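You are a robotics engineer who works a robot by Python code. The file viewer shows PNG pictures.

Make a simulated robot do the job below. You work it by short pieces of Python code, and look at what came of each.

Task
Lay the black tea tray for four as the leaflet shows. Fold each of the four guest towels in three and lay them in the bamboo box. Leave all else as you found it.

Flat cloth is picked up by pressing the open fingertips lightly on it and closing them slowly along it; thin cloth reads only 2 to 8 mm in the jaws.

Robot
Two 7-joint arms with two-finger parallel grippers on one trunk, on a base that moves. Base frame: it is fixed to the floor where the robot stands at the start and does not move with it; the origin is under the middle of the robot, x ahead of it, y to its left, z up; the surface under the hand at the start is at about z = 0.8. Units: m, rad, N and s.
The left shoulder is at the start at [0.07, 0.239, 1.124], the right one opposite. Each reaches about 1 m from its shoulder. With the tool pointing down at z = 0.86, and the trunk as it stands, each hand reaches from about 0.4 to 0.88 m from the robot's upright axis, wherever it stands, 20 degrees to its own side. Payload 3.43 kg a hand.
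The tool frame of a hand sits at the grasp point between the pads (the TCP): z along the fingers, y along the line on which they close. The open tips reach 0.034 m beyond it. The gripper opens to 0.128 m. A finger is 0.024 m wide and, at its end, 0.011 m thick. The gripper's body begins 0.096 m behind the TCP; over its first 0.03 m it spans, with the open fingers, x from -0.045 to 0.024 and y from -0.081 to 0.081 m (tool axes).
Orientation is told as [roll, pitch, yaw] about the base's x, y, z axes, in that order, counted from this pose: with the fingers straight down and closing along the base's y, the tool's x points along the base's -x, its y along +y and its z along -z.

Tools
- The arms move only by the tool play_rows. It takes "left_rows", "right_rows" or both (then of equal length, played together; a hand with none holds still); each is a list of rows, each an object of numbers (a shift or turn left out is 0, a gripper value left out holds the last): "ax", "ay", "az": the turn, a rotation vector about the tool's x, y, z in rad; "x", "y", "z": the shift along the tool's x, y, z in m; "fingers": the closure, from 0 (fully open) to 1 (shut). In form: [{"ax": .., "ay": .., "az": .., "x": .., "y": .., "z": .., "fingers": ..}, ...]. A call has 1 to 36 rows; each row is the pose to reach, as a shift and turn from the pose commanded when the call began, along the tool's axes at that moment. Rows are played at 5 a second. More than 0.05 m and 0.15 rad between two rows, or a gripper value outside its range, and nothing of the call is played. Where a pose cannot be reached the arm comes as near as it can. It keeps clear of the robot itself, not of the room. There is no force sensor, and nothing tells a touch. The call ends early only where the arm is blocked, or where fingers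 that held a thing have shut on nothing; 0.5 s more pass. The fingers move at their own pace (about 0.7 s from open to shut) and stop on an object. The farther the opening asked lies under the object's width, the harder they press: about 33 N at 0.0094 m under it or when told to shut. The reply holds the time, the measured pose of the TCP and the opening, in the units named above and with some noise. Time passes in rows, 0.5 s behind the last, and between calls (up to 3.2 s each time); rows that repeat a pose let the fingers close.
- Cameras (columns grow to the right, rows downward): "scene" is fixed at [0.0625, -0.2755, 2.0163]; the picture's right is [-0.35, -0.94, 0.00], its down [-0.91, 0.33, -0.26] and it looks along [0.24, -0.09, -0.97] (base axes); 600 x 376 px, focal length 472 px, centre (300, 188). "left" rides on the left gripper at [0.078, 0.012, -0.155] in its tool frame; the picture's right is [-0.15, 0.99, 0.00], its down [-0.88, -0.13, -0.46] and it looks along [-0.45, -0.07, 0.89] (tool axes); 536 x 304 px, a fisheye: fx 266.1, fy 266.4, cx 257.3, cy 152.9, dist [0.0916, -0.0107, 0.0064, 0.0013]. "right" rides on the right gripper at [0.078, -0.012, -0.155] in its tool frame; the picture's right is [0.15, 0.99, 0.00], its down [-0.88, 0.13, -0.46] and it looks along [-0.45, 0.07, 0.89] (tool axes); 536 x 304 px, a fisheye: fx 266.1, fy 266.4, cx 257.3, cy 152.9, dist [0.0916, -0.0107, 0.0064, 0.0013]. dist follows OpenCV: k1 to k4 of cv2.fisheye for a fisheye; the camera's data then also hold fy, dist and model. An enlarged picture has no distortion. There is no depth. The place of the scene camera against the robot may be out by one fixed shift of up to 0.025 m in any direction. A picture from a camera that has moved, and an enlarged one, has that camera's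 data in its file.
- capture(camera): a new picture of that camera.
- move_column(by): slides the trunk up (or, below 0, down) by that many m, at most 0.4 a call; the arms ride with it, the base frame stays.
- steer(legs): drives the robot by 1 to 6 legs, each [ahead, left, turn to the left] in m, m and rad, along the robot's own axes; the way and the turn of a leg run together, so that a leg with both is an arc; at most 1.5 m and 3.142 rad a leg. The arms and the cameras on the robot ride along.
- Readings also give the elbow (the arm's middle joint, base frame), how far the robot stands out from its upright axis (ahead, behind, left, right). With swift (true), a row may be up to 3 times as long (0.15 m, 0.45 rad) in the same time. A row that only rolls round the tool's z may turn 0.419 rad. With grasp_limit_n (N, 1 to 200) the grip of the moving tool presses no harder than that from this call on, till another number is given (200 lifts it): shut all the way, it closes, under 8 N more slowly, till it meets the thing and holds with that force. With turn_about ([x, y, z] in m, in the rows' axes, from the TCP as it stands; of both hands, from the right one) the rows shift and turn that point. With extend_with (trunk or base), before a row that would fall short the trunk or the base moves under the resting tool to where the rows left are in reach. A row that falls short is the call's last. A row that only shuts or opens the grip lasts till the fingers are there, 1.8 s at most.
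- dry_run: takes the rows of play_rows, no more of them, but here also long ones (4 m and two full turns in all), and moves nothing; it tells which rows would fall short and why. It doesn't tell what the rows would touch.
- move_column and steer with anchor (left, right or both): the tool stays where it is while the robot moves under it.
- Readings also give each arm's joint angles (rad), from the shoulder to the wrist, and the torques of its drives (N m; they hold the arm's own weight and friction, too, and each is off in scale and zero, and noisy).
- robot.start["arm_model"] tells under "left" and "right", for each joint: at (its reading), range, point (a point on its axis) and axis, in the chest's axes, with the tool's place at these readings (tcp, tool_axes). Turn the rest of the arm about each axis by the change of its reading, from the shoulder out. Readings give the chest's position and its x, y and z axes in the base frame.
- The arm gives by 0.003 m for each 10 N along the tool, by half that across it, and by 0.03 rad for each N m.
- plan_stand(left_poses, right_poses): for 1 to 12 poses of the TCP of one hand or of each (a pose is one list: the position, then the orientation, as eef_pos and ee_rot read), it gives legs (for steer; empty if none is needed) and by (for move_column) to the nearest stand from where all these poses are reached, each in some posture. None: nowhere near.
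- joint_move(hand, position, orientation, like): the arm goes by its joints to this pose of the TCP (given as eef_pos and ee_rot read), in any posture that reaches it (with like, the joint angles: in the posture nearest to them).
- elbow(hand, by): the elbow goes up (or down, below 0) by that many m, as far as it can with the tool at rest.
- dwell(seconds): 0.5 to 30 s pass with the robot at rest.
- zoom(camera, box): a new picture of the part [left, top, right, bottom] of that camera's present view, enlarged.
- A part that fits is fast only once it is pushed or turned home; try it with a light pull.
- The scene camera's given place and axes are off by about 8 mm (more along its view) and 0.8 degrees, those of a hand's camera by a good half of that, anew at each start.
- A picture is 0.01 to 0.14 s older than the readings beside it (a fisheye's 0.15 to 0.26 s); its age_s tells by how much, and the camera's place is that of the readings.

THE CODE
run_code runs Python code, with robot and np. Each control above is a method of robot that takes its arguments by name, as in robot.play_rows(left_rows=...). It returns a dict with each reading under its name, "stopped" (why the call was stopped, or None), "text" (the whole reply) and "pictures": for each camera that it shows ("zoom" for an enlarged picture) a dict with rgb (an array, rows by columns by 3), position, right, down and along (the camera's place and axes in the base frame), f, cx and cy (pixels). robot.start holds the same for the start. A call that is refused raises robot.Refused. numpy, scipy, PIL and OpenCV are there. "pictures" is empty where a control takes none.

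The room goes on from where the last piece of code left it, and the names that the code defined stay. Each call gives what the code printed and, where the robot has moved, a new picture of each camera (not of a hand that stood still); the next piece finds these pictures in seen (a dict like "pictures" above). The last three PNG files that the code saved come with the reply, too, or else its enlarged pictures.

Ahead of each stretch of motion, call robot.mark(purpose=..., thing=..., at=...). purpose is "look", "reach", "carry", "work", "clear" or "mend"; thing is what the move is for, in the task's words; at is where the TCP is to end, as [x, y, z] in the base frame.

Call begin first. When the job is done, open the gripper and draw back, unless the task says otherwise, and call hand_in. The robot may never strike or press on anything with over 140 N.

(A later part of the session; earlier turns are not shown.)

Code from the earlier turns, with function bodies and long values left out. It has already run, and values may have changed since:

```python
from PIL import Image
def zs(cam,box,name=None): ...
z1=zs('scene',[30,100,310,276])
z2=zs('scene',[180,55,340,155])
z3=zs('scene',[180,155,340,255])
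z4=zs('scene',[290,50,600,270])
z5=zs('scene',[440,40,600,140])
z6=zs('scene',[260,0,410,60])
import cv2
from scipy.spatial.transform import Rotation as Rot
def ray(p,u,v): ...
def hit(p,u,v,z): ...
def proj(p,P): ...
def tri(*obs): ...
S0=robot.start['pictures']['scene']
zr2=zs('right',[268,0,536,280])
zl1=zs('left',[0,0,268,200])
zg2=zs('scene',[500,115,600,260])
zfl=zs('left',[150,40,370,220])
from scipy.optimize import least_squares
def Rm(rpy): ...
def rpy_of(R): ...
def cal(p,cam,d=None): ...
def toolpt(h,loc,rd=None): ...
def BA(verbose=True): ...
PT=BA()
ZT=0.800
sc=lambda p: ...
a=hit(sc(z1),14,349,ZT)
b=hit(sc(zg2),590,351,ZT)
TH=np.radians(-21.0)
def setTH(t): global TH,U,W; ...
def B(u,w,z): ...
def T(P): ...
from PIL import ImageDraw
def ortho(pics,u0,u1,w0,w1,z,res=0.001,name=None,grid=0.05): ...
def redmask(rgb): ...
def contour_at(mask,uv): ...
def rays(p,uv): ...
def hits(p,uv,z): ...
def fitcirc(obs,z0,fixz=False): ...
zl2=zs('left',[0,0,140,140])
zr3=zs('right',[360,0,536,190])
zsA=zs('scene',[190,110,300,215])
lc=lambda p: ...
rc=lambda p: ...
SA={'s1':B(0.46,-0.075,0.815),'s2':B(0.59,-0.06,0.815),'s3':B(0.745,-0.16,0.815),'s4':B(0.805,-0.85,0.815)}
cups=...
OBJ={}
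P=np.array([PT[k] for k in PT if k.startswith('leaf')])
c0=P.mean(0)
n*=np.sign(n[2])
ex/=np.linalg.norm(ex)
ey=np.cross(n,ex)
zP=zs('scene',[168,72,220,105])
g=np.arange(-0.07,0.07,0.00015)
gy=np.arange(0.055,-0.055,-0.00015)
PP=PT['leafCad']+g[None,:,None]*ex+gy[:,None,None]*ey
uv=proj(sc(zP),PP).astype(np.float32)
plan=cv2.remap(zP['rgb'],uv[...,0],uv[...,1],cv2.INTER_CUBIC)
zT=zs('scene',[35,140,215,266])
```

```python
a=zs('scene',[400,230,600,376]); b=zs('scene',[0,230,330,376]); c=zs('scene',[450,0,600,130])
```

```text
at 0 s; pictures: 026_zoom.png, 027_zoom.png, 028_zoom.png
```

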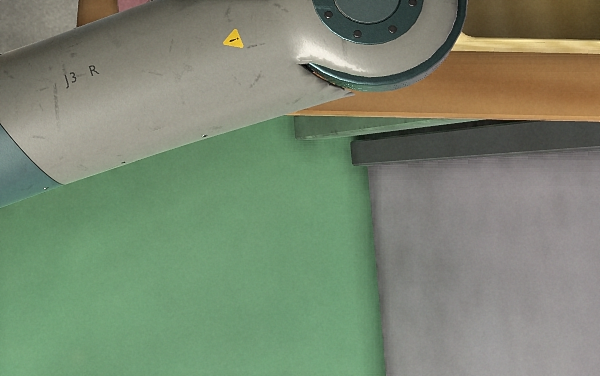

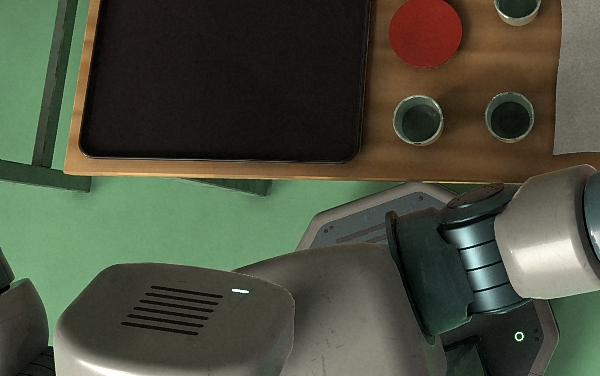

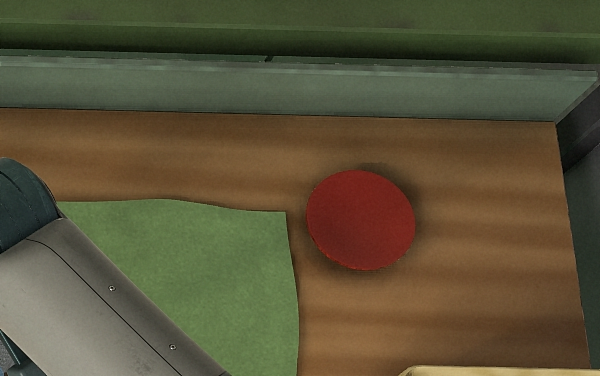

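```python
for uv in [(352,141),(352,165),(370,166),(386,375),(293,116),(296,139)]: print(uv,T(hit(sc(a),*uv,0)))
for z in (0.3,0.6,0.7,0.8): print(z,T(hit(sc(a),599,122,z)),T(hit(sc(a),599,148,z)))
print('nadir',proj(sc(S0),sc(S0)['position']-[0,0,1]))
for uv in [(268,196),(272,181),(90,192),(90,178)]: print(uv,T(hit(sc(b),*uv,0)))
for z in (0.2,0.3):
  for uv in [(313,215),(412,182),(560,332)]: print(z,uv,hit(sc(b),*uv,z))
print(T(hit(sc(c),556,124,ZT)),T(hit(sc(c),592,375,ZT)))
AM=robot.start['arm_model']
def fk(h,q,full=False):
    m=AM[h];R=np.eye(3);t=np.zeros(3);pts=[];axs=[]
    for i in range(7):
        ax=np.array(m['axis'][i]);ax=ax/np.linalg.norm(ax);p=np.array(m['point'][i])
        pts.append(R@p+t);axs.append(R@ax)
        Ri=Rot.from_rotvec(ax*(q[i]-m['at'][i])).as_matrix()
        t=R@(p-Ri@p)+t;R=R@Ri
    P=R@np.array(m['tcp'])+t;Rt=R@np.array(m['tool_axes']).T
    return (P,Rt,np.array(pts),np.array(axs)) if full else (P,Rt)
for h in ('left','right'):
    P,R,pts,axs=fk(h,robot.start[h+'_joint angles'],True);CA=np.array(robot.start['chest axes']).T
    print(CA@P+robot.start['chest position'],rpy_of(CA@R),CA@pts[3]+robot.start['chest position'])
    print(fk(h,np.zeros(7),True))
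```

```text
(352, 141) [ 0.2699 -1.1235  0.    ]
(352, 165) [ 0.2315 -1.1201  0.    ]
(370, 166) [ 0.2306 -1.1494  0.    ]
(386, 375) [-0.0882 -1.1453  0.    ]
(293, 116) [ 0.3082 -1.0295  0.    ]
(296, 139) [ 0.2712 -1.0317  0.    ]
0.3 [ 0.2854 -1.3425  0.3   ] [ 0.2496 -1.3375  0.3   ]
0.6 [ 0.2614 -1.1496  0.6   ] [ 0.2318 -1.1455  0.6   ]
0.7 [ 0.2533 -1.0853  0.7   ] [ 0.2259 -1.0815  0.7   ]
0.8 [ 0.2453 -1.0211  0.8   ] [ 0.22   -1.0175  0.8   ]
nadir [293.0789 310.2332]
(268, 196) [0.27   0.3738 0.    ]
(272, 181) [0.3042 0.368  0.    ]
(90, 192) [0.2702 0.7818 0.    ]
(90, 178) [0.302  0.7867 0.    ]
0.2 (313, 215) [0.2836 0.1244 0.2   ]
0.2 (412, 182) [ 0.28   -0.0879  0.2   ]
0.2 (560, 332) [-0.1028 -0.2786  0.2   ]
0.3 (313, 215) [0.2709 0.1024 0.3   ]
0.3 (412, 182) [ 0.2676 -0.0982  0.3   ]
0.3 (560, 332) [-0.0942 -0.2785  0.3   ]
[ 0.9203 -1.0716  0.8   ] [ 0.6501 -1.0708  0.8   ]
[ 0.682  -0.0101  1.068 ] [-0.0022 -0.0007  0.0006] [0.4785 0.2563 1.2559]
(array([ 0.0695,  0.2397, -1.0011]), array([[-1.    , -0.    ,  0.0034],
       [-0.    ,  1.    , -0.0021],
       [-0.0034, -0.0021, -1.    ]]), array([[ 0.0662,  0.1657,  0.0002],
       [ 0.0663,  0.2418,  0.    ],
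       [ 0.0667,  0.2416, -0.1285],
       [ 0.1003,  0.2409, -0.4283],
       [ 0.0681,  0.2407, -0.5361],
       [ 0.0688,  0.2402, -0.7651],
       [ 0.0689,  0.2401, -0.8201]]), array([[ 0.    , -1.    ,  0.0021],
       [ 1.    ,  0.    ,  0.0033],
       [-0.0033,  0.0021,  1.    ],
       [ 0.    , -1.    ,  0.0021],
       [-0.0033,  0.0021,  1.    ],
       [ 0.0001, -1.    ,  0.0022],
       [-0.0034,  0.0021,  1.    ]]))
[ 0.3761 -0.5744  1.0022] [ 0.0011 -0.0019 -0.0006] [ 0.0482 -0.6295  1.3028]
(array([ 0.0696, -0.2392, -0.9999]), array([[-1.    ,  0.0001,  0.0032],
       [ 0.0001,  1.    , -0.0021],
       [-0.0032, -0.0021, -1.    ]]), array([[ 0.0662, -0.1609,  0.0009],
       [ 0.0662, -0.2371,  0.0011],
       [ 0.0667, -0.2374, -0.1274],
       [ 0.1003, -0.2381, -0.4272],
       [ 0.068 , -0.2382, -0.535 ],
       [ 0.0688, -0.2387, -0.7639],
       [ 0.0691, -0.2388, -0.8189]]), array([[ 0.    , -1.    ,  0.0021],
       [-1.    ,  0.    , -0.0033],
       [ 0.0034, -0.0022, -1.    ],
       [-0.0001, -1.    ,  0.0022],
       [ 0.0033, -0.0021, -1.    ],
       [-0.0001, -1.    ,  0.0022],
       [ 0.0032, -0.0021, -1.    ]]))
at 0 s; pictures: none, as the robot has not moved
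```

```python
a=zs('scene',[0,0,120,376]); b=zs('left',[330,0,536,304])
o=cv2.resize(S0['rgb'],None,fx=2,fy=2,interpolation=cv2.INTER_CUBIC)
```

```text
at 0 s; pictures: 029_zoom.png, 030_zoom.png
```

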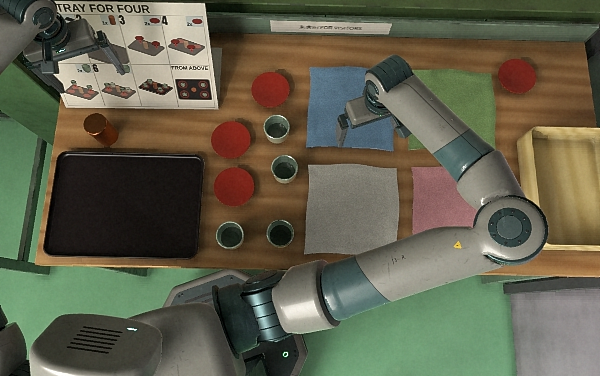

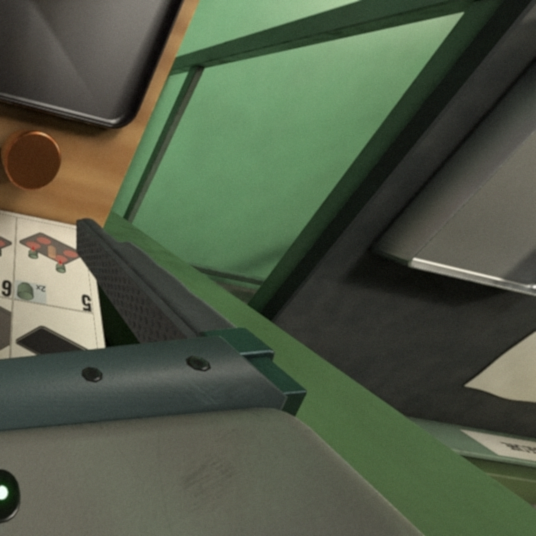

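```python
from scipy.spatial.transform import Slerp
LAST=dict(robot.start)
CMD={h:[np.array(robot.start[h+'_eef_pos']),Rm([0.001,0.001,0.001]),0.0] for h in ('left','right')}
def Ry(a): # tool down, closing direction turned a degrees from the table's w axis
    return Rm([0,0,TH+np.radians(a)])
def fg(gap): return float(np.clip(1-gap/0.128,0,1))
def ang(Ra,Rb): return np.linalg.norm(Rot.from_matrix(Ra.T@Rb).as_rotvec())
def wp(p,R=None,f=None,r=0.05,v=0.046): return dict(p=np.array(p,float),R=R,f=f,r=r,v=v)
def path(h,wps,start=None,acc=0.016,wmax=0.135,vend=0.004):
    p0,R0,f0=start or CMD[h]
    P=[np.array(p0)]+[w['p'] for w in wps];Rs=[R0];F=[f0];n=len(wps)
    for w in wps:
        Rs.append(Rs[-1] if w['R'] is None else w['R']);F.append(F[-1] if w['f'] is None else w['f'])
    X=np.array([np.concatenate([P[i],[i]]) for i in range(n+1)])
    L=[max(np.linalg.norm(P[i+1]-P[i]),1e-6) for i in range(n)]
    pts=[X[0]]
    for i in range(1,n):
        r=wps[i-1]['r'];a=min(r/L[i-1],0.5 if i>1 else 0.8);b=min(r/L[i],0.5 if i<n-1 else 0.8)
        A=X[i]+(X[i-1]-X[i])*a;C=X[i]+(X[i+1]-X[i])*b
        pts+=list(np.linspace(pts[-1],A,80)[1:])
        for t in np.linspace(0,1,60)[1:]: pts.append((1-t)**2*A+2*t*(1-t)*X[i]+t*t*C)
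    pts+=list(np.linspace(pts[-1],X[-1],80)[1:]);pts=np.array(pts)
    sl=Slerp(np.arange(n+1),Rot.from_matrix(np.array(Rs)));s=np.clip(pts[:,3],0,n);RR=sl(s)
    dp=np.linalg.norm(np.diff(pts[:,:3],axis=0),axis=1);da=(RR[:-1].inv()*RR[1:]).magnitude()
    ds=np.maximum(np.maximum(dp,da*0.046/wmax),1e-9)
    v=np.array([wps[min(int(x),n-1)]['v'] for x in s]);v[0]=0.006;v[-1]=vend
    for i in range(1,len(v)): v[i]=min(v[i],np.sqrt(v[i-1]**2+2*acc*ds[i-1]))
    for i in range(len(v)-2,-1,-1): v[i]=min(v[i],np.sqrt(v[i+1]**2+2*acc*0.7*ds[i]))
    t=np.concatenate([[0],np.cumsum(ds*2/(v[1:]+v[:-1]))]);N=max(1,int(np.ceil(t[-1])))
    tt=np.arange(1,N+1)*t[-1]/N;Q=np.stack([np.interp(tt,t,pts[:,j]) for j in range(4)],1)
    ss=np.clip(Q[:,3],0,n)
    return [(Q[i,:3],sl(ss[i]).as_matrix(),float(np.interp(ss[i],np.arange(n+1),F))) for i in range(N)]
def torows(h,poses,fingers=True):
    p0,R0,_=CMD[h];out=[]
    for p,R,f in poses:
        d=R0.T@(p-p0);a=Rot.from_matrix(R0.T@R).as_rotvec()
        r=dict(x=float(d[0]),y=float(d[1]),z=float(d[2]),ax=float(a[0]),ay=float(a[1]),az=float(a[2]))
        if fingers: r['fingers']=float(np.clip(f,0,1))
        out.append(r)
    return out
def show(r,hs=('left','right')):
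    for h in hs:
        p=np.array(r[h+'_eef_pos']);R=Rm(r[h+'_ee_rot'])
        print(h,'T',T(p),'err mm',((T(p)-T(CMD[h][0]))*1000).round(1),'rot',(Rot.from_matrix(R@CMD[h][1].T).as_rotvec()).round(3),'gap',r[h+'_finger_gap'],'elbow',T(r[h+'_elbow']).round(2),'q',np.round(r[h+'_joint angles'],2),'tq',r[h+'_joint torques'])
    print('t',r['t'],'stopped',r['stopped'],'chest',r['chest position'])
def sync(h,r=None):
    r=r or LAST;CMD[h][0]=np.array(r[h+'_eef_pos']);CMD[h][1]=Rm(r[h+'_ee_rot'])
class Stop(Exception): pass
def play(left=None,right=None,quiet=False,**kw):
    global LAST
    D={h:list(x) for h,x in (('left',left),('right',right)) if x}
    N=max(len(x) for x in D.values())
    for h in D: D[h]+=[D[h][-1]]*(N-len(D[h]))
    k=int(np.ceil(N/36));m=int(np.ceil(N/k))
    for i in range(0,N,m):
        r=robot.play_rows(**{h+'_rows':torows(h,D[h][i:i+m]) for h in D},**kw);LAST=r
        for h in D: CMD[h]=list(D[h][i:i+m][-1])
        if r['stopped']:
            show(r,D);print(r['text']);raise Stop(r['stopped'])
    if not quiet: show(r,D)
    return r
def hold(h,f,n=1): return [(CMD[h][0].copy(),CMD[h][1].copy(),f)]*n
def dry(left=None,right=None):
    D={h:list(x) for h,x in (('left',left),('right',right)) if x}
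    N=max(len(x) for x in D.values())
    for h in D: D[h]+=[D[h][-1]]*(N-len(D[h]))
    r=robot.dry_run(**{h+'_rows':torows(h,D[h]) for h in D});print(r['text'][:900]);return r
TC=np.array([0.406,0.202])
PL={'FR':TC+[0.065,-0.115],'FL':TC+[0.065,0.115],'NR':TC+[-0.065,-0.115],'NL':TC+[-0.065,0.115]}
def up(P,z): return np.array([P[0],P[1],z])
R00=Ry(20.7)
dry(left=[(up(OBJ['caddy'],0.855),R00,0),(B(*TC,0.92),R00,0),(B(*TC,0.86),R00,0),(B(*TC,0.97),R00,0),(B(0.30,0.52,1.02),R00,0)],
    right=[(up(OBJ['s3'],0.836),Ry(25),0)]*5+[])
dry(left=[(B(0.30,0.52,1.02),R00,0)],right=[(up(OBJ['s3'],0.836),Ry(25),0),(B(*PL['FR'],0.84),Ry(36),0),(up(OBJ['s2'],0.836),Ry(-40),0),(B(*PL['FL'],0.84),Ry(-40),0),(up(OBJ['s1'],0.836),Ry(-45),0),(B(*PL['NL'],0.84),Ry(-40),0),(B(*PL['NR'],0.84),Ry(-40),0),(up(OBJ['c1'],0.86),Ry(0),0),(up(OBJ['c2'],0.86),Ry(0),0)])
```

```text
every row is in reach
right hand would fall short: row 7, 8, 9 (row 7: joint 6, 7 at its end (1 is at the shoulder); short by 0.047 m and 0.0 rad; the last pose is in reach with the trunk moved by 0.25 m; with extend_with the robot looks for a place from which the rows are in reach)
at 0 s; pictures: scene
```

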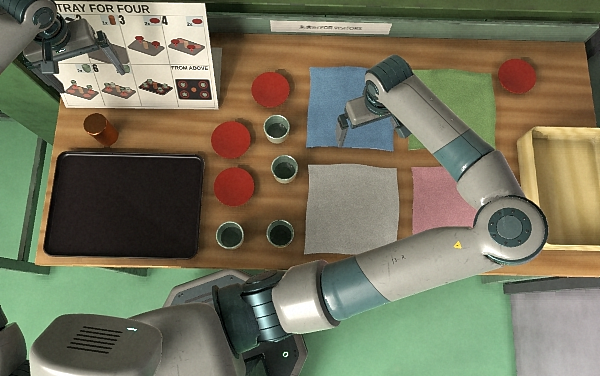

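```python
cad=OBJ['caddy']
robot.mark(purpose='reach',thing='tea caddy (left hand) and first saucer (right hand)',at=up(cad,0.856).tolist())
pl=path('left',[wp(up(cad,0.96),R00,fg(0.10),r=0.05),wp(up(cad,0.856),v=0.03)])
pr=path('right',[wp(up(OBJ['s3'],0.95),Ry(25),0,r=0.04),wp(up(OBJ['s3'],0.90),v=0.03)])
print(len(pl),len(pr))
r=play(left=pl,right=pr)
```

```text
9 11
left T [0.5953 0.2747 0.8566] err mm [-0.8  0.1  0.6] rot [0.    0.    0.002] gap 0.1011 elbow [0.34 0.49 1.15] q [ 1.64  0.31 -1.76  1.49  1.65 -1.4   1.16] tq [33.28, 0.73, 10.38, -0.15, 0.08, -0.22, 0.21]
right T [ 0.7389 -0.1621  0.9009] err mm [-0.6 -0.1  0.9] rot [ 0.002 -0.002 -0.003] gap 0.128 elbow [ 0.51 -0.36  1.3 ] q [-0.91  2.42  0.48  1.6   2.12 -1.01  0.37] tq [25.02, 13.29, 8.03, -4.91, 0.19, -0.07, 0.01]
t 3.5 stopped None chest [0.0052, -0.0013, 1.1243]
at 3 s; pictures: scene, right, left
```

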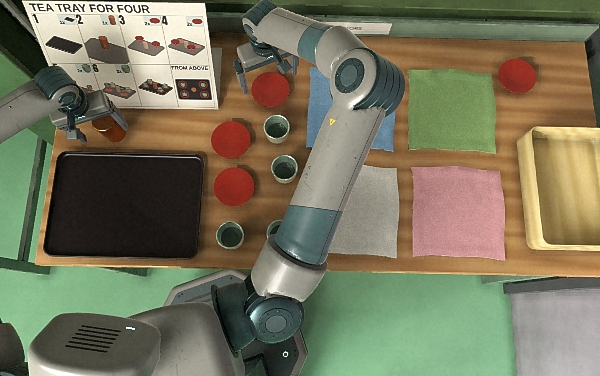

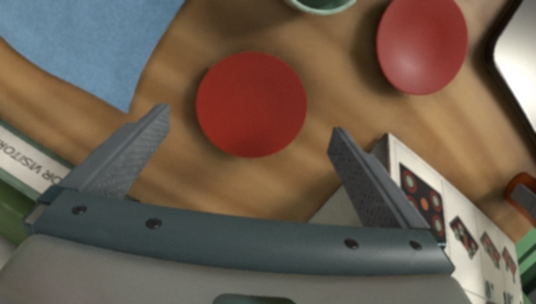

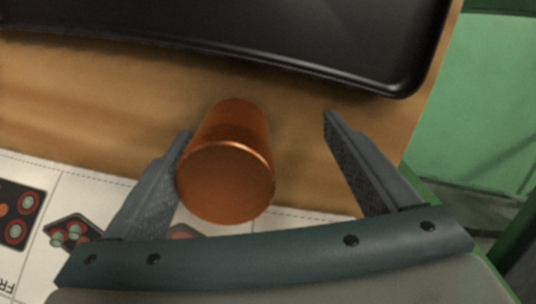

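```python
def overlay(p,circs=(),pts=(),name='ov.png',scale=2):
    I=Image.fromarray(p['rgb']).resize((p['rgb'].shape[1]*scale,p['rgb'].shape[0]*scale),Image.BICUBIC);d=ImageDraw.Draw(I)
    for c,r in circs:
        t=np.linspace(0,2*np.pi,50);uv=(proj(p,np.array(c)+r*np.stack([np.cos(t),np.sin(t),0*t],1))+0.5)*scale
        for x in uv: d.ellipse([x[0]-1,x[1]-1,x[0]+1,x[1]+1],fill=(0,255,255))
    for P in pts:
        x=(proj(p,P)+0.5)*scale;d.ellipse([x[0]-2,x[1]-2,x[0]+2,x[1]+2],fill=(255,255,0))
    I.save(name)
def cap(cam): return cal(robot.capture(camera=cam)['pictures'][cam],cam)
L1=cap('left');R1=cap('right')
overlay(L1,[(cad,0.029),(up(cad,0.8),0.029)],[toolpt('left',[0,0,0],LAST)],'l.png')
c,r_,e=fitcirc([(R1,contour_at(redmask(R1['rgb']),proj(R1,OBJ['s3'])))],0.816,True);print(T(c),r_,e,T(OBJ['s3']))
zz=zs('scene',[45,0,145,62],'leaf.png')
zbox=zs('scene',[400,50,600,275],'box.png')
```

```text
[ 0.7394 -0.1638  0.816 ] 0.051570832258654144 0.0003567649039720837 [ 0.7395 -0.162   0.816 ]
at 3 s; pictures: l.png, leaf.png, box.png
```

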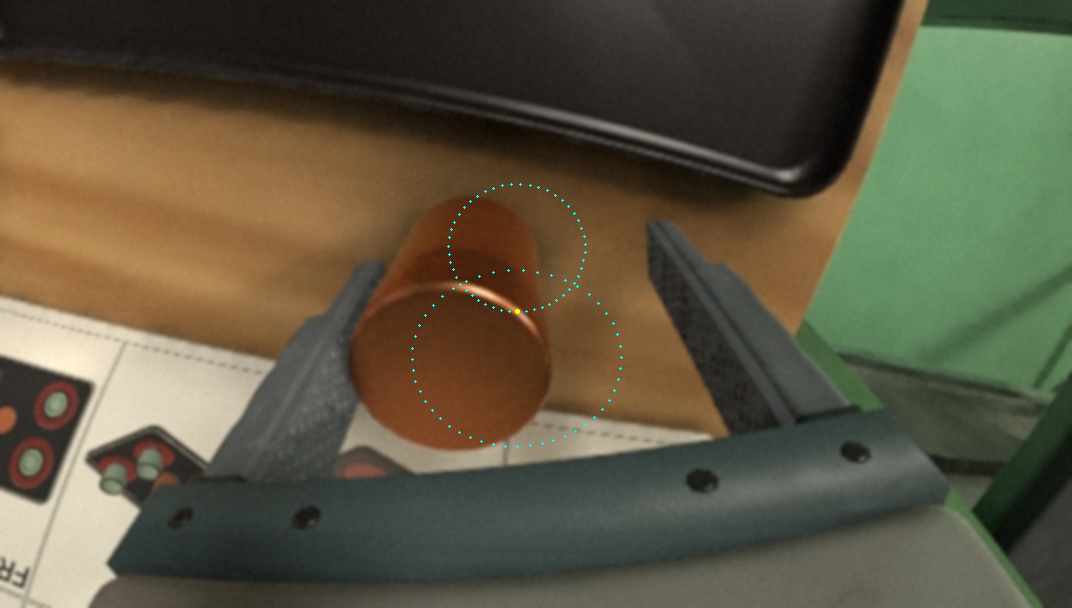

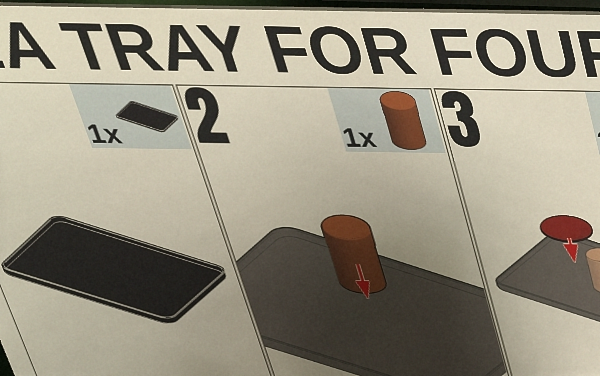

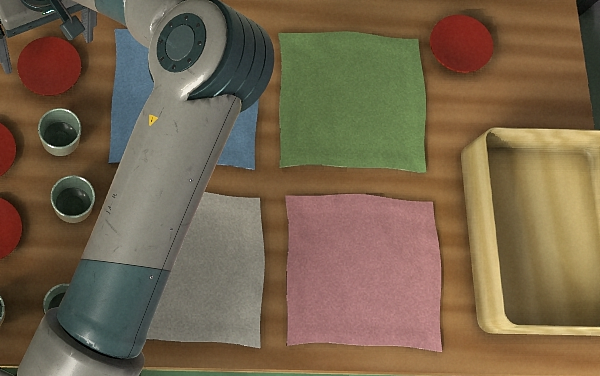

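```python
zn=zs('scene',[60,90,160,153])
overlay(sc(zn),[(cad,0.029),(up(cad,0.8),0.029)],[],'now.png',1)
overlay(sc(z1),[(cad,0.029),(up(cad,0.8),0.029)],[],'before.png',2)
overlay(lc(zfl),[(cad,0.029),(up(cad,0.8),0.029)],[],'before2.png',1)
print(fitcirc([(L1,[(176,178),(225,141),(275.5,180),(228,224.5)])],0.8885,True),cad)
```

```text
(array([0.6547, 0.0278, 0.8885]), np.float64(0.028152173854650145), np.float64(3.505081524981385e-05)) [0.6548 0.0461 0.8885]
at 3 s; pictures: now.png, before.png, before2.png
```

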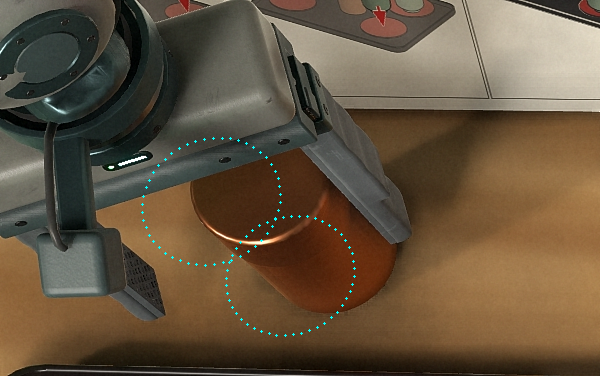

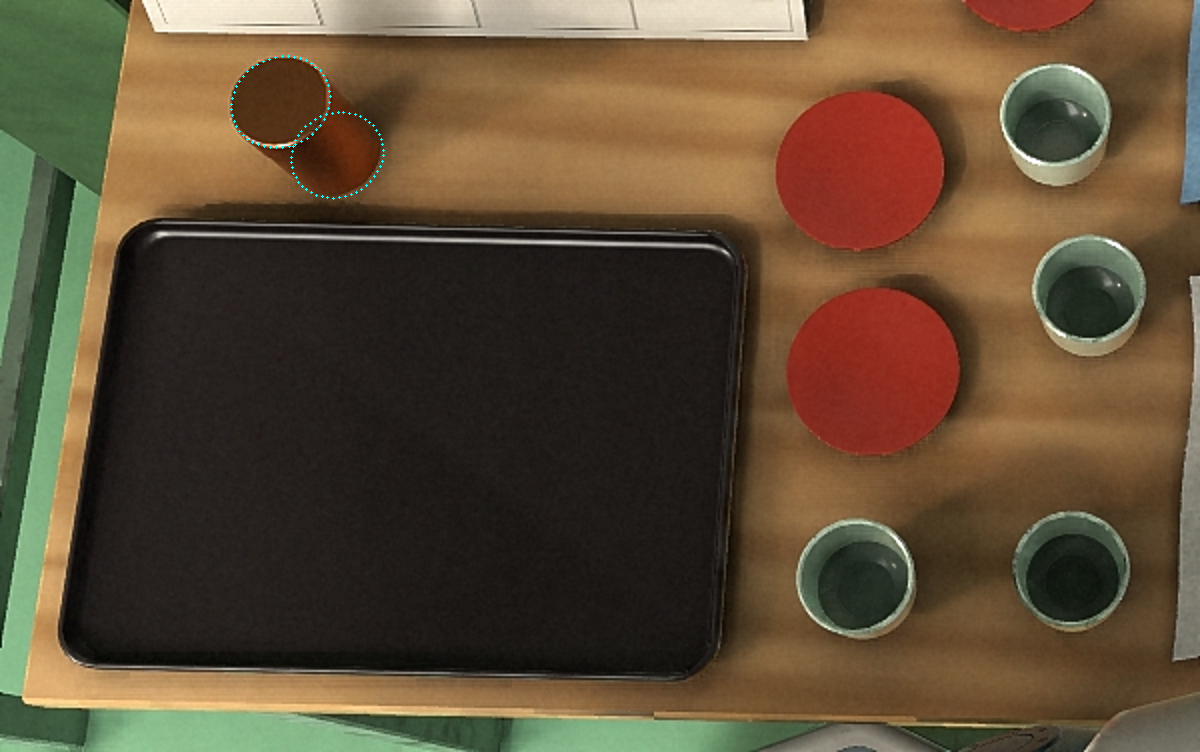

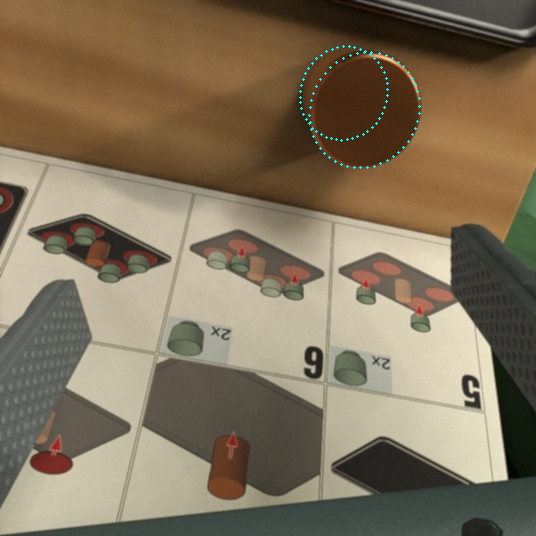

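```python
for p,R,f in pl: print(p,rpy_of(R),round(f,3))
print(r['text'])
```

```text
[ 0.6826 -0.0065  1.0548] [0.0009 0.0009 0.0009] 0.022
[0.676  0.0061 1.0321] [0.0007 0.0007 0.0007] 0.069
[0.6661 0.0248 0.9984] [0.0004 0.0004 0.0004] 0.139
[0.6591 0.038  0.9661] [0.0001 0.0001 0.0001] 0.206
[0.6558 0.0441 0.9385] [0. 0. 0.] 0.219
[0.6548 0.0461 0.9104] [0. 0. 0.] 0.219
[0.6548 0.0461 0.8833] [0. 0. 0.] 0.219
[0.6548 0.0461 0.8647] [0. 0. 0.] 0.219
[0.6548 0.0461 0.856 ] [0. 0. 0.] 0.219
t: 3.5
left_eef_pos: [0.654, 0.0465, 0.8566]
left_ee_rot: [0.0, 0.0, 0.002]
left_finger_gap: 0.1011
left_joint angles: [1.641, 0.311, -1.761, 1.487, 1.649, -1.405, 1.164]
left_joint torques: [33.28, 0.73, 10.38, -0.15, 0.08, -0.22, 0.21]
left_elbow: [0.487, 0.34, 1.148]
right_eef_pos: [0.6339, -0.4128, 0.9009]
right_ee_rot: [0.002, -0.002, 0.072]
right_finger_gap: 0.128
right_joint angles: [-0.913, 2.417, 0.478, 1.597, 2.119, -1.007, 0.37]
right_joint torques: [25.02, 13.29, 8.03, -4.91, 0.19, -0.07, 0.01]
right_elbow: [0.349, -0.512, 1.304]
left joints allow a turn about the tool's z of: [4.014, -2.094]
right joints allow a turn about the tool's z of: [2.793, -3.491]
trunk travel left (down, up): [-0.604, 0.336]
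robot x, y, heading: [0.0013, -0.0009, 0.001]
stands out: [0.7, 0.3, 0.42, 0.6]
chest position: [0.0052, -0.0013, 1.1243]
chest axes: [[1.0, 0.0001, -0.0046], [-0.0001, 1.0, 0.0012], [0.0046, -0.0012, 1.0]]
at 3 s; pictures: none, as the robot has not moved
```

```python
cad=np.array([0.6547,0.0278,0.8885])
robot.mark(purpose='reach',thing='tea caddy',at=up(cad,0.856).tolist())
pl=path('left',[wp(up(cad,0.856),R00,fg(0.08),v=0.012)])
pl+=[(pl[-1][0],pl[-1][1],1.0)]
r=play(left=pl,grasp_limit_n=18)
```

```text
left T [0.6015 0.2576 0.8568] err mm [-1.1  0.2  0.8] rot [0.002 0.    0.   ] gap 0.0594 elbow [0.34 0.48 1.15] q [ 1.64  0.27 -1.75  1.46  1.65 -1.41  1.18] tq [33.59, 0.36, 9.95, -1.02, -0.02, -0.25, 0.06]
t 5.9 stopped None chest [0.0052, -0.0014, 1.1243]
at 6 s; pictures: scene, left
```

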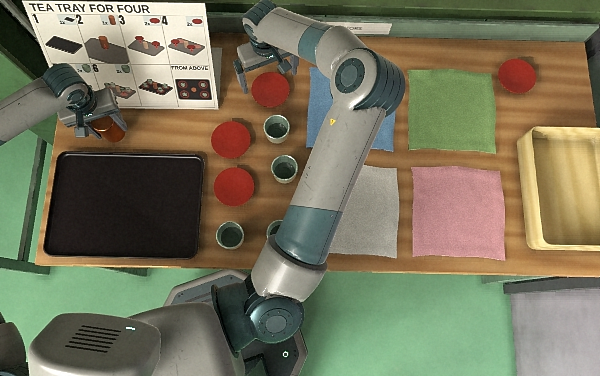

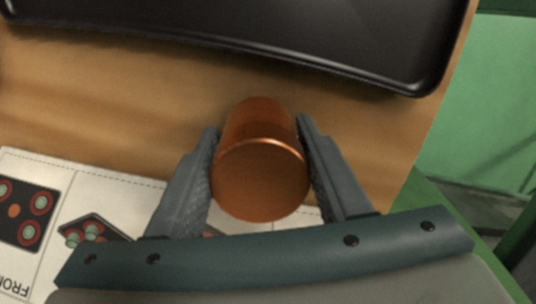

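```python
L2=cap('left'); zl=lc(zs('left',[150,0,480,130]))
def rrect(c,hu,hw,r,z,th=0,n=14):
    pts=[]
    for su,sw,a0 in ((1,1,0),(-1,1,90),(-1,-1,180),(1,-1,270)):
        for a in np.radians(np.linspace(a0,a0+90,7)): pts.append([su*(hu-r)+r*np.cos(a),sw*(hw-r)+r*np.sin(a)])
    pts.append(pts[0]);out=[]
    for a,b in zip(pts[:-1],pts[1:]):
        m=max(1,int(np.linalg.norm(np.subtract(a,b))/0.01));out+=list(np.linspace(a,b,m,endpoint=False))
    out=np.array(out)@np.array([[np.cos(th),np.sin(th)],[-np.sin(th),np.cos(th)]])+c
    return [B(u,w,z) for u,w in out]
overlay(zl,[],rrect(TC,0.139,0.194,0.024,0.815),'a.png')
overlay(rc(zr2),[],rrect(TC,0.139,0.194,0.024,0.815),'b.png')
```

```text
at 6 s; pictures: a.png, b.png
```

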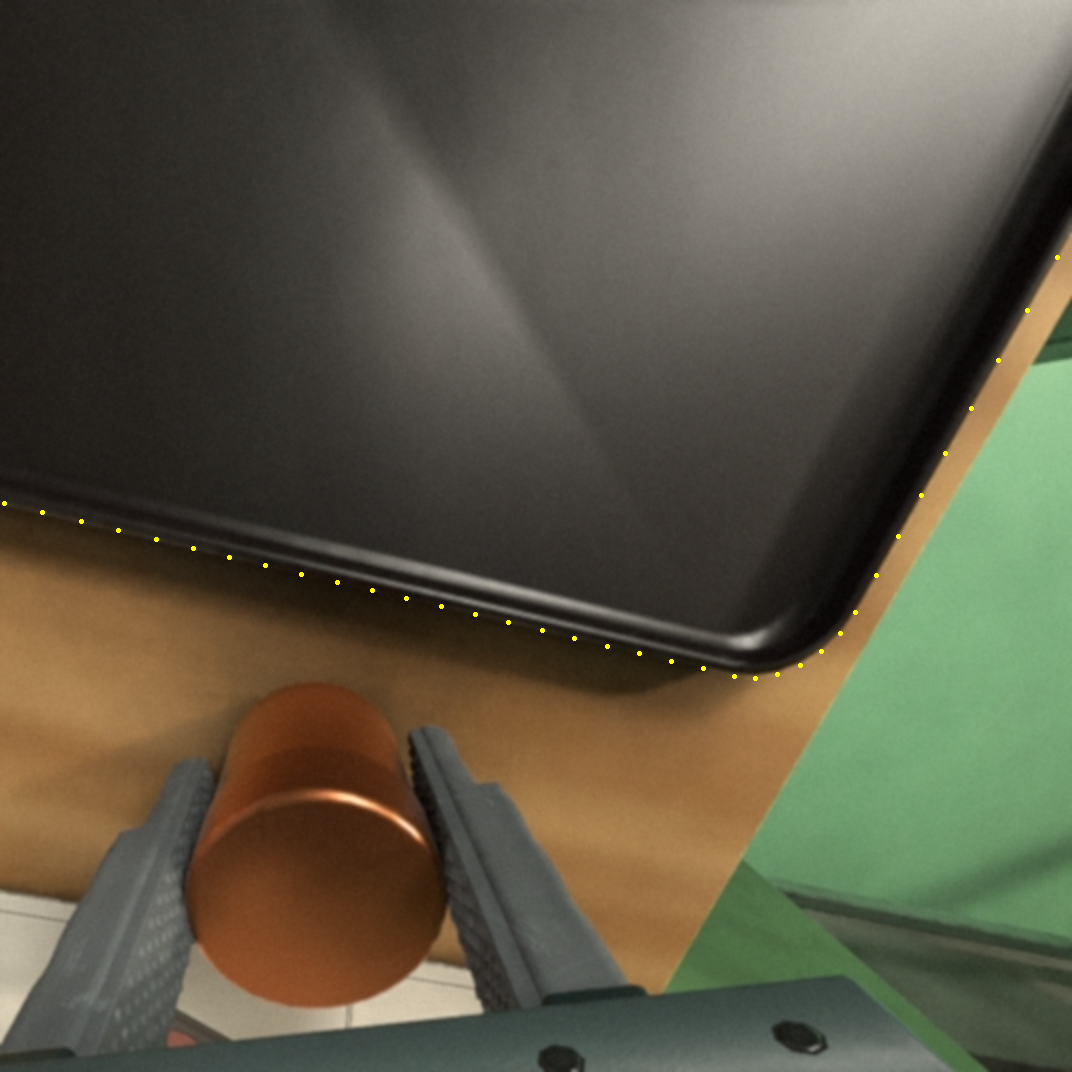

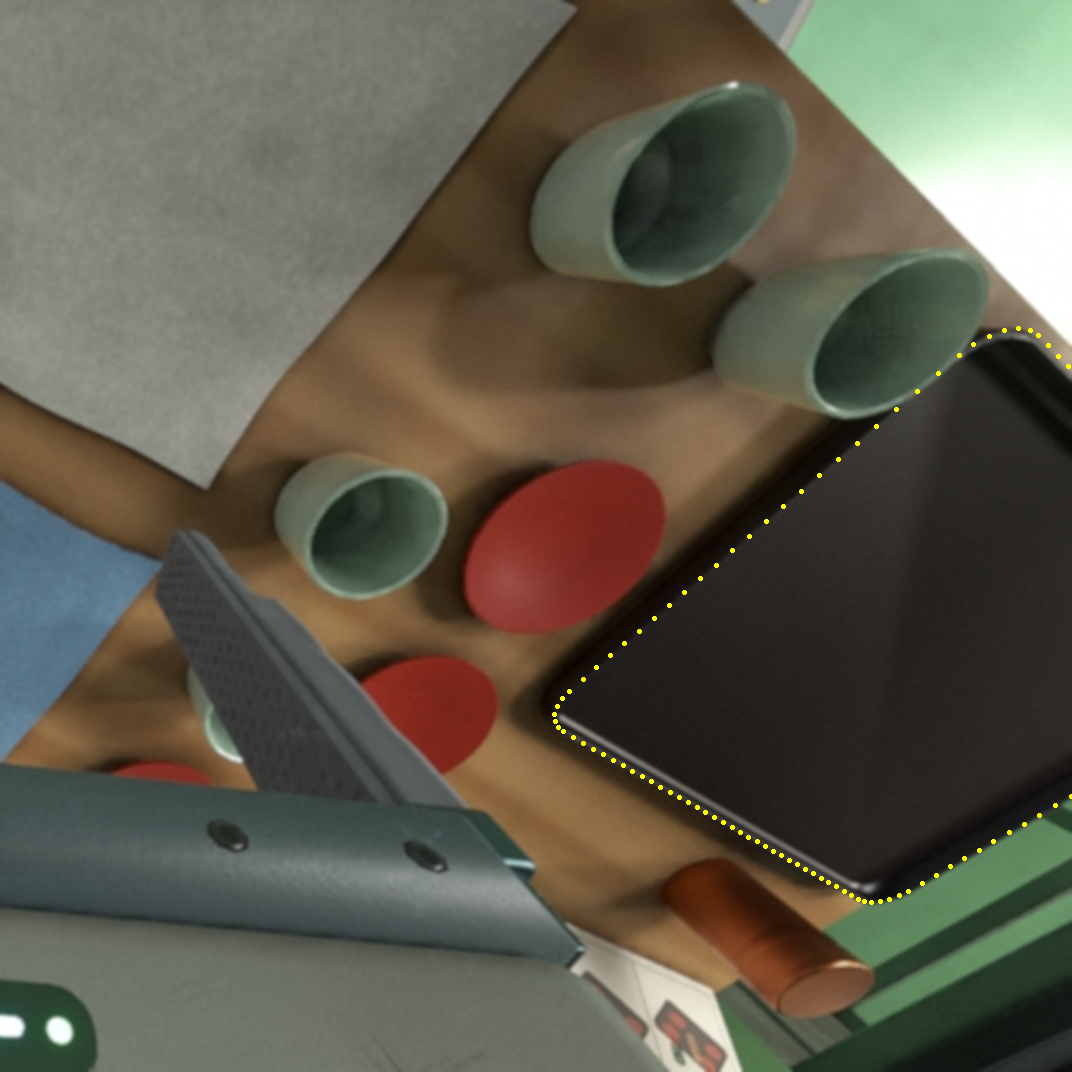

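```python
TC=np.array([0.4055,0.2025])
PL={'FR':TC+[0.065,-0.115],'FL':TC+[0.065,0.115],'NR':TC+[-0.065,-0.115],'NL':TC+[-0.065,0.115]}
tg=B(TC[0]+0.0008,TC[1],0.8595)
robot.mark(purpose='carry',thing='tea caddy to the middle of the black tea tray',at=tg.tolist())
pl=path('left',[wp(up(cad,0.912),r=0.03),wp(up(tg,0.905),r=0.035),wp(tg,v=0.02)],vend=0.002)
r=play(left=pl)
L3=cap('left')
overlay(L3,[(B(*TC,0.804),0.029),(B(*TC,0.8925),0.029)],rrect(TC,0.139,0.194,0.024,0.815),'a.png')
```

```text
left T [0.4054 0.2022 0.8618] err mm [-0.9 -0.3  2.3] rot [0.003 0.    0.   ] gap 0.0594 elbow [0.31 0.52 1.17] q [ 1.7   0.4  -1.79  2.17  1.57 -1.37  1.76] tq [26.71, -0.2, 8.74, 0.37, 0.0, 0.07, 0.18]
t 8.3 stopped None chest [0.0048, -0.0011, 1.1229]
at 8 s; pictures: scene, left, a.png
```

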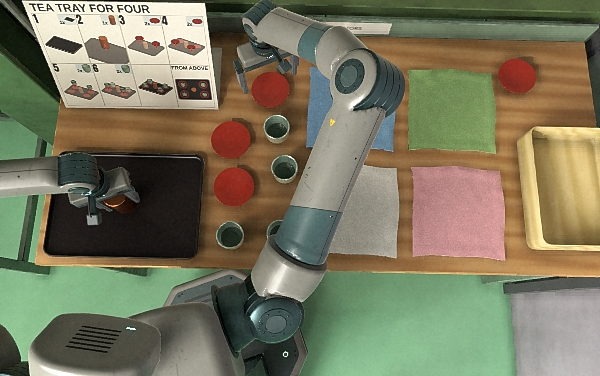

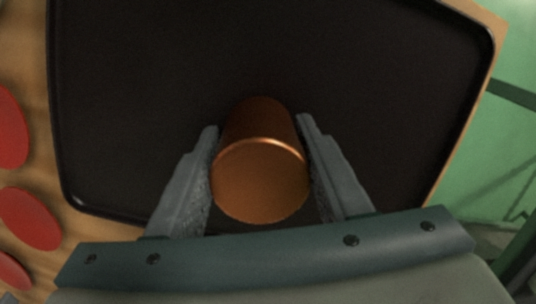

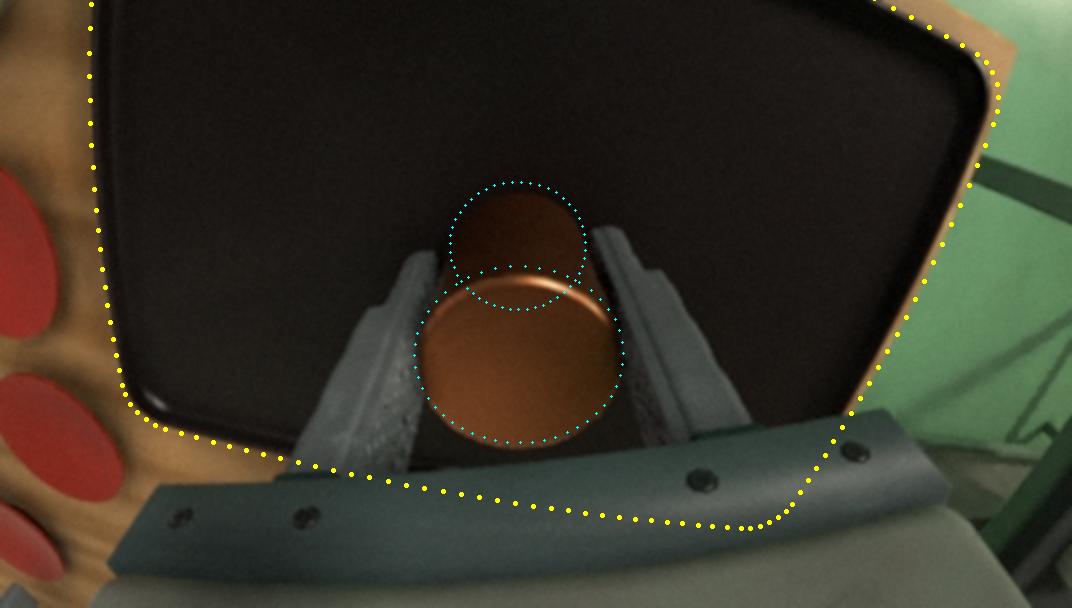

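```python
robot.mark(purpose='clear',thing='tea caddy',at=B(0.30,0.57,1.03).tolist())
r=play(left=hold('left',fg(0.095)),quiet=True)
OBJ['s3']=B(0.7394,-0.1632,0.816)
pl=path('left',[wp(B(*TC,0.985),r=0.05),wp(B(0.30,0.57,1.03),Ry(35),fg(0.095))])
pr=path('right',[wp(up(OBJ['s3'],0.8375),v=0.02)])
robot.mark(purpose='reach',thing='first saucer (right hand); left hand draws back',at=up(OBJ['s3'],0.8375).tolist())
r=play(left=pl,right=pr)
def saucer_seen(P,cam='right',z=0.816):
    p=cap(cam);m=redmask(p['rgb']);c=None
    for d in ([0,0,0],[0.02,0,0],[-0.02,0,0],[0,0.02,0],[0,-0.02,0]):
        c=contour_at(m,proj(p,up(P,z)+d))
        if c is not None: break
    c,r_,e=fitcirc([(p,c)],z,True);print('saucer',T(c),'r %.4f e %.4f'%(r_,e),'off mm',((T(c)-T(up(P,z)))*1000).round(1));return c
c=saucer_seen(OBJ['s3'])
```

```text
left T [0.2989 0.5707 1.0309] err mm [-1.1  0.7  0.9] rot [-0.005 -0.001 -0.002] gap 0.0952 elbow [-0.02  0.67  1.19] q [ 1.96  1.25 -1.64  2.01  1.82 -1.79  1.03] tq [18.1, -7.08, 9.86, -1.14, 0.13, -0.06, 0.18]
right T [ 0.7383 -0.1622  0.8398] err mm [-1.1  1.   2.3] rot [ 0.    -0.002 -0.003] gap 0.128 elbow [ 0.53 -0.35  1.27] q [-1.02  2.42  0.47  1.58  2.07 -0.9   0.39] tq [25.44, 11.07, 8.08, -4.7, 0.26, -0.12, -0.01]
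t 12.9 stopped None chest [0.0041, 0.0004, 1.1241]
saucer [ 0.7391 -0.1647  0.816 ] r 0.0514 e 0.0005 off mm [-0.3 -1.5  0. ]
at 13 s; pictures: scene, right, left
```

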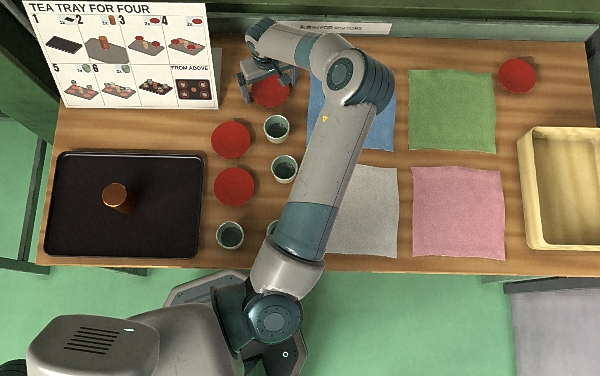

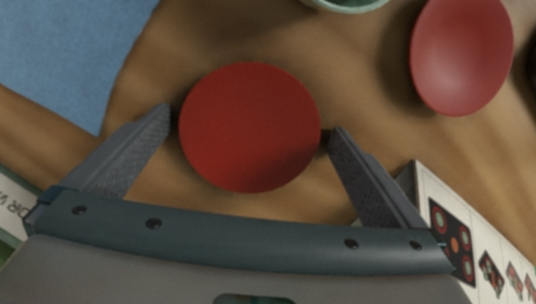

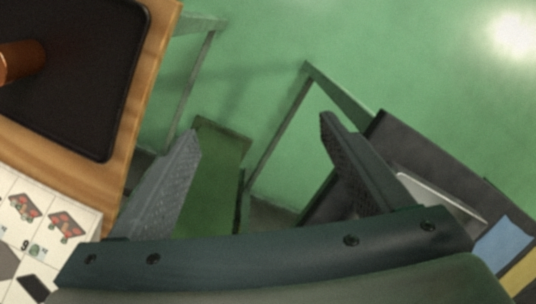

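```python
def grip(h,limit,shift=(0,0,0),pre=None):
    p=CMD[h][0]+np.array(shift);R=CMD[h][1];rows=[]
    if np.linalg.norm(shift)>1e-4: rows.append((p,R,CMD[h][2] if pre is None else pre))
    rows.append((p,R,1.0))
    return play(**{h:rows},grasp_limit_n=limit)
r=grip('right',14,B(0.0005,-0.002,-0.001),fg(0.12))
c=saucer_seen(OBJ['s3'])
```

```text
right T [ 0.739  -0.1646  0.8387] err mm [-0.9  0.6  2.2] rot [-0.     0.002 -0.003] gap 0.1028 elbow [ 0.53 -0.35  1.27] q [-1.03  2.42  0.47  1.58  2.08 -0.91  0.38] tq [25.17, 11.89, 8.54, -5.16, 0.33, -0.2, 0.04]
t 14.6 stopped None chest [0.0041, 0.0004, 1.1241]
saucer [ 0.7392 -0.166   0.816 ] r 0.0514 e 0.0004 off mm [-0.2 -2.8  0. ]
at 15 s; pictures: scene, right
```

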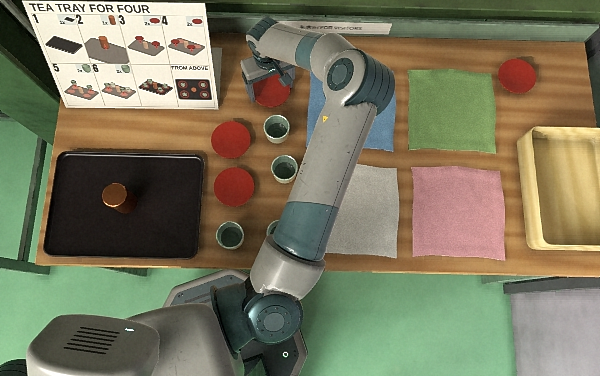

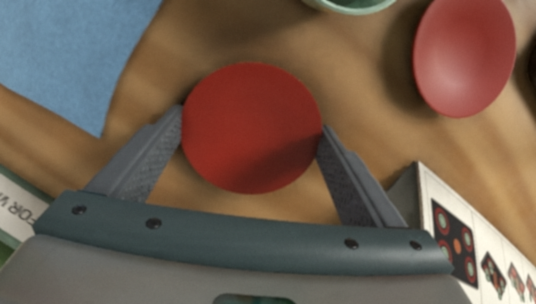

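```python
zg=LAST['right_eef_pos'][2];print(zg)
tg=B(PL['FR'][0]+0.0008,PL['FR'][1]-0.0005,zg+0.005-0.002)
robot.mark(purpose='carry',thing='first saucer to the far right of the tray',at=tg.tolist())
pr=path('right',[wp(up(CMD['right'][0],0.915),r=0.05),wp(up(tg,0.895),Ry(36),r=0.035),wp(tg,v=0.018)],vend=0.002)
r=play(right=pr)
c=saucer_seen(B(*PL['FR'],0),z=0.821)
```

```text
0.8387
right T [0.5169 0.0431 0.9014] err mm [ 45.6 -43.9  59.7] rot [ 0.003  0.001 -0.038] gap 0.1025 elbow [ 0.55 -0.27  1.26] q [-1.16  2.56  1.08  2.13  1.74 -1.18  1.2 ] tq [24.62, 2.26, 9.59, -2.7, 0.32, -0.12, -0.08]
t 17.6 stopped None chest [0.004, 0.0011, 1.1238]
saucer [0.5353 0.0584 0.821 ] r 0.0679 e 0.0006 off mm [ 64.8 -29.1   0. ]
at 18 s; pictures: scene, right
```

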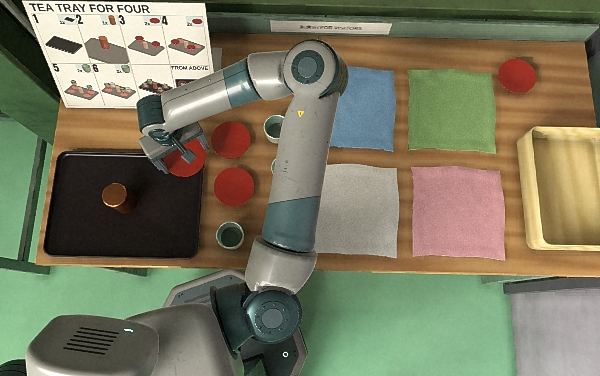

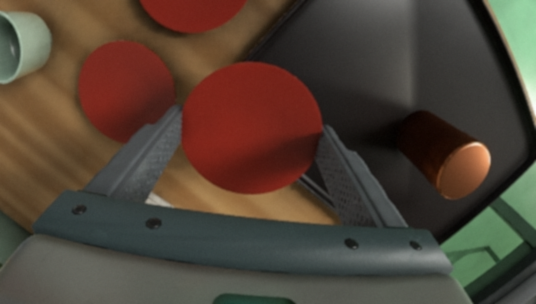

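```python
print(r['text']); print([k for k in r])
for p,R,f in pr: print(T(p))
```

```text
t: 17.6
left_eef_pos: [0.4807, 0.4287, 1.0298]
left_ee_rot: [-0.005, 0.0, 0.25]
left_finger_gap: 0.0952
left_joint angles: [1.965, 1.255, -1.635, 2.014, 1.819, -1.791, 1.031]
left_joint torques: [18.31, -7.02, 9.55, -0.82, 0.01, -0.11, 0.13]
left_elbow: [0.222, 0.636, 1.185]
right_eef_pos: [0.4988, -0.1424, 0.9014]
right_ee_rot: [0.003, 0.0, 0.229]
right_finger_gap: 0.1025
right_joint angles: [-1.157, 2.56, 1.084, 2.129, 1.742, -1.182, 1.201]
right_joint torques: [24.62, 2.26, 9.59, -2.7, 0.32, -0.12, -0.08]
right_elbow: [0.418, -0.451, 1.26]
right hand out of reach, approached as far as the arm can: row 10 (row 10: joint 1, 2 at its end (1 is at the shoulder); short by 0.024 m and 0.017 rad)
right joints allow a turn about the tool's z of: [1.745, -4.189]
trunk travel left (down, up): [-0.604, 0.336]
robot x, y, heading: [0.0013, -0.0009, 0.001]
stands out: [0.55, 0.3, 0.71, 0.53]
chest position: [0.004, 0.0011, 1.1238]
chest axes: [[1.0, 0.0001, -0.0036], [-0.0001, 1.0, -0.001], [0.0036, 0.001, 1.0]]
['stopped', 'text', 't', 'left_eef_pos', 'left_ee_rot', 'left_finger_gap', 'left_joint angles', 'left_joint torques', 'left_elbow', 'right_eef_pos', 'right_ee_rot', 'right_finger_gap', 'right_joint angles', 'right_joint torques', 'right_elbow', 'right hand out of reach, approached as far as the arm can', "right joints allow a turn about the tool's z of", 'trunk travel left (down, up)', 'robot x, y, heading', 'stands out', 'chest position', 'chest axes', 'pictures']
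[ 0.7399 -0.1652  0.85  ]
[ 0.7391 -0.1645  0.8786]
[ 0.7207 -0.1472  0.9098]
[ 0.6882 -0.1167  0.9112]
[ 0.6555 -0.086   0.9087]
[ 0.6229 -0.0553  0.9063]
[ 0.5902 -0.0247  0.9039]
[0.5575 0.006  0.9014]
[0.526  0.0357 0.8991]
[0.5013 0.0589 0.8972]
[0.4846 0.0745 0.8933]
[0.4751 0.0834 0.8821]
[0.4715 0.0868 0.8654]
[0.4713 0.087  0.849 ]
[0.4713 0.087  0.8417]
at 18 s; pictures: none, as the robot has not moved
```

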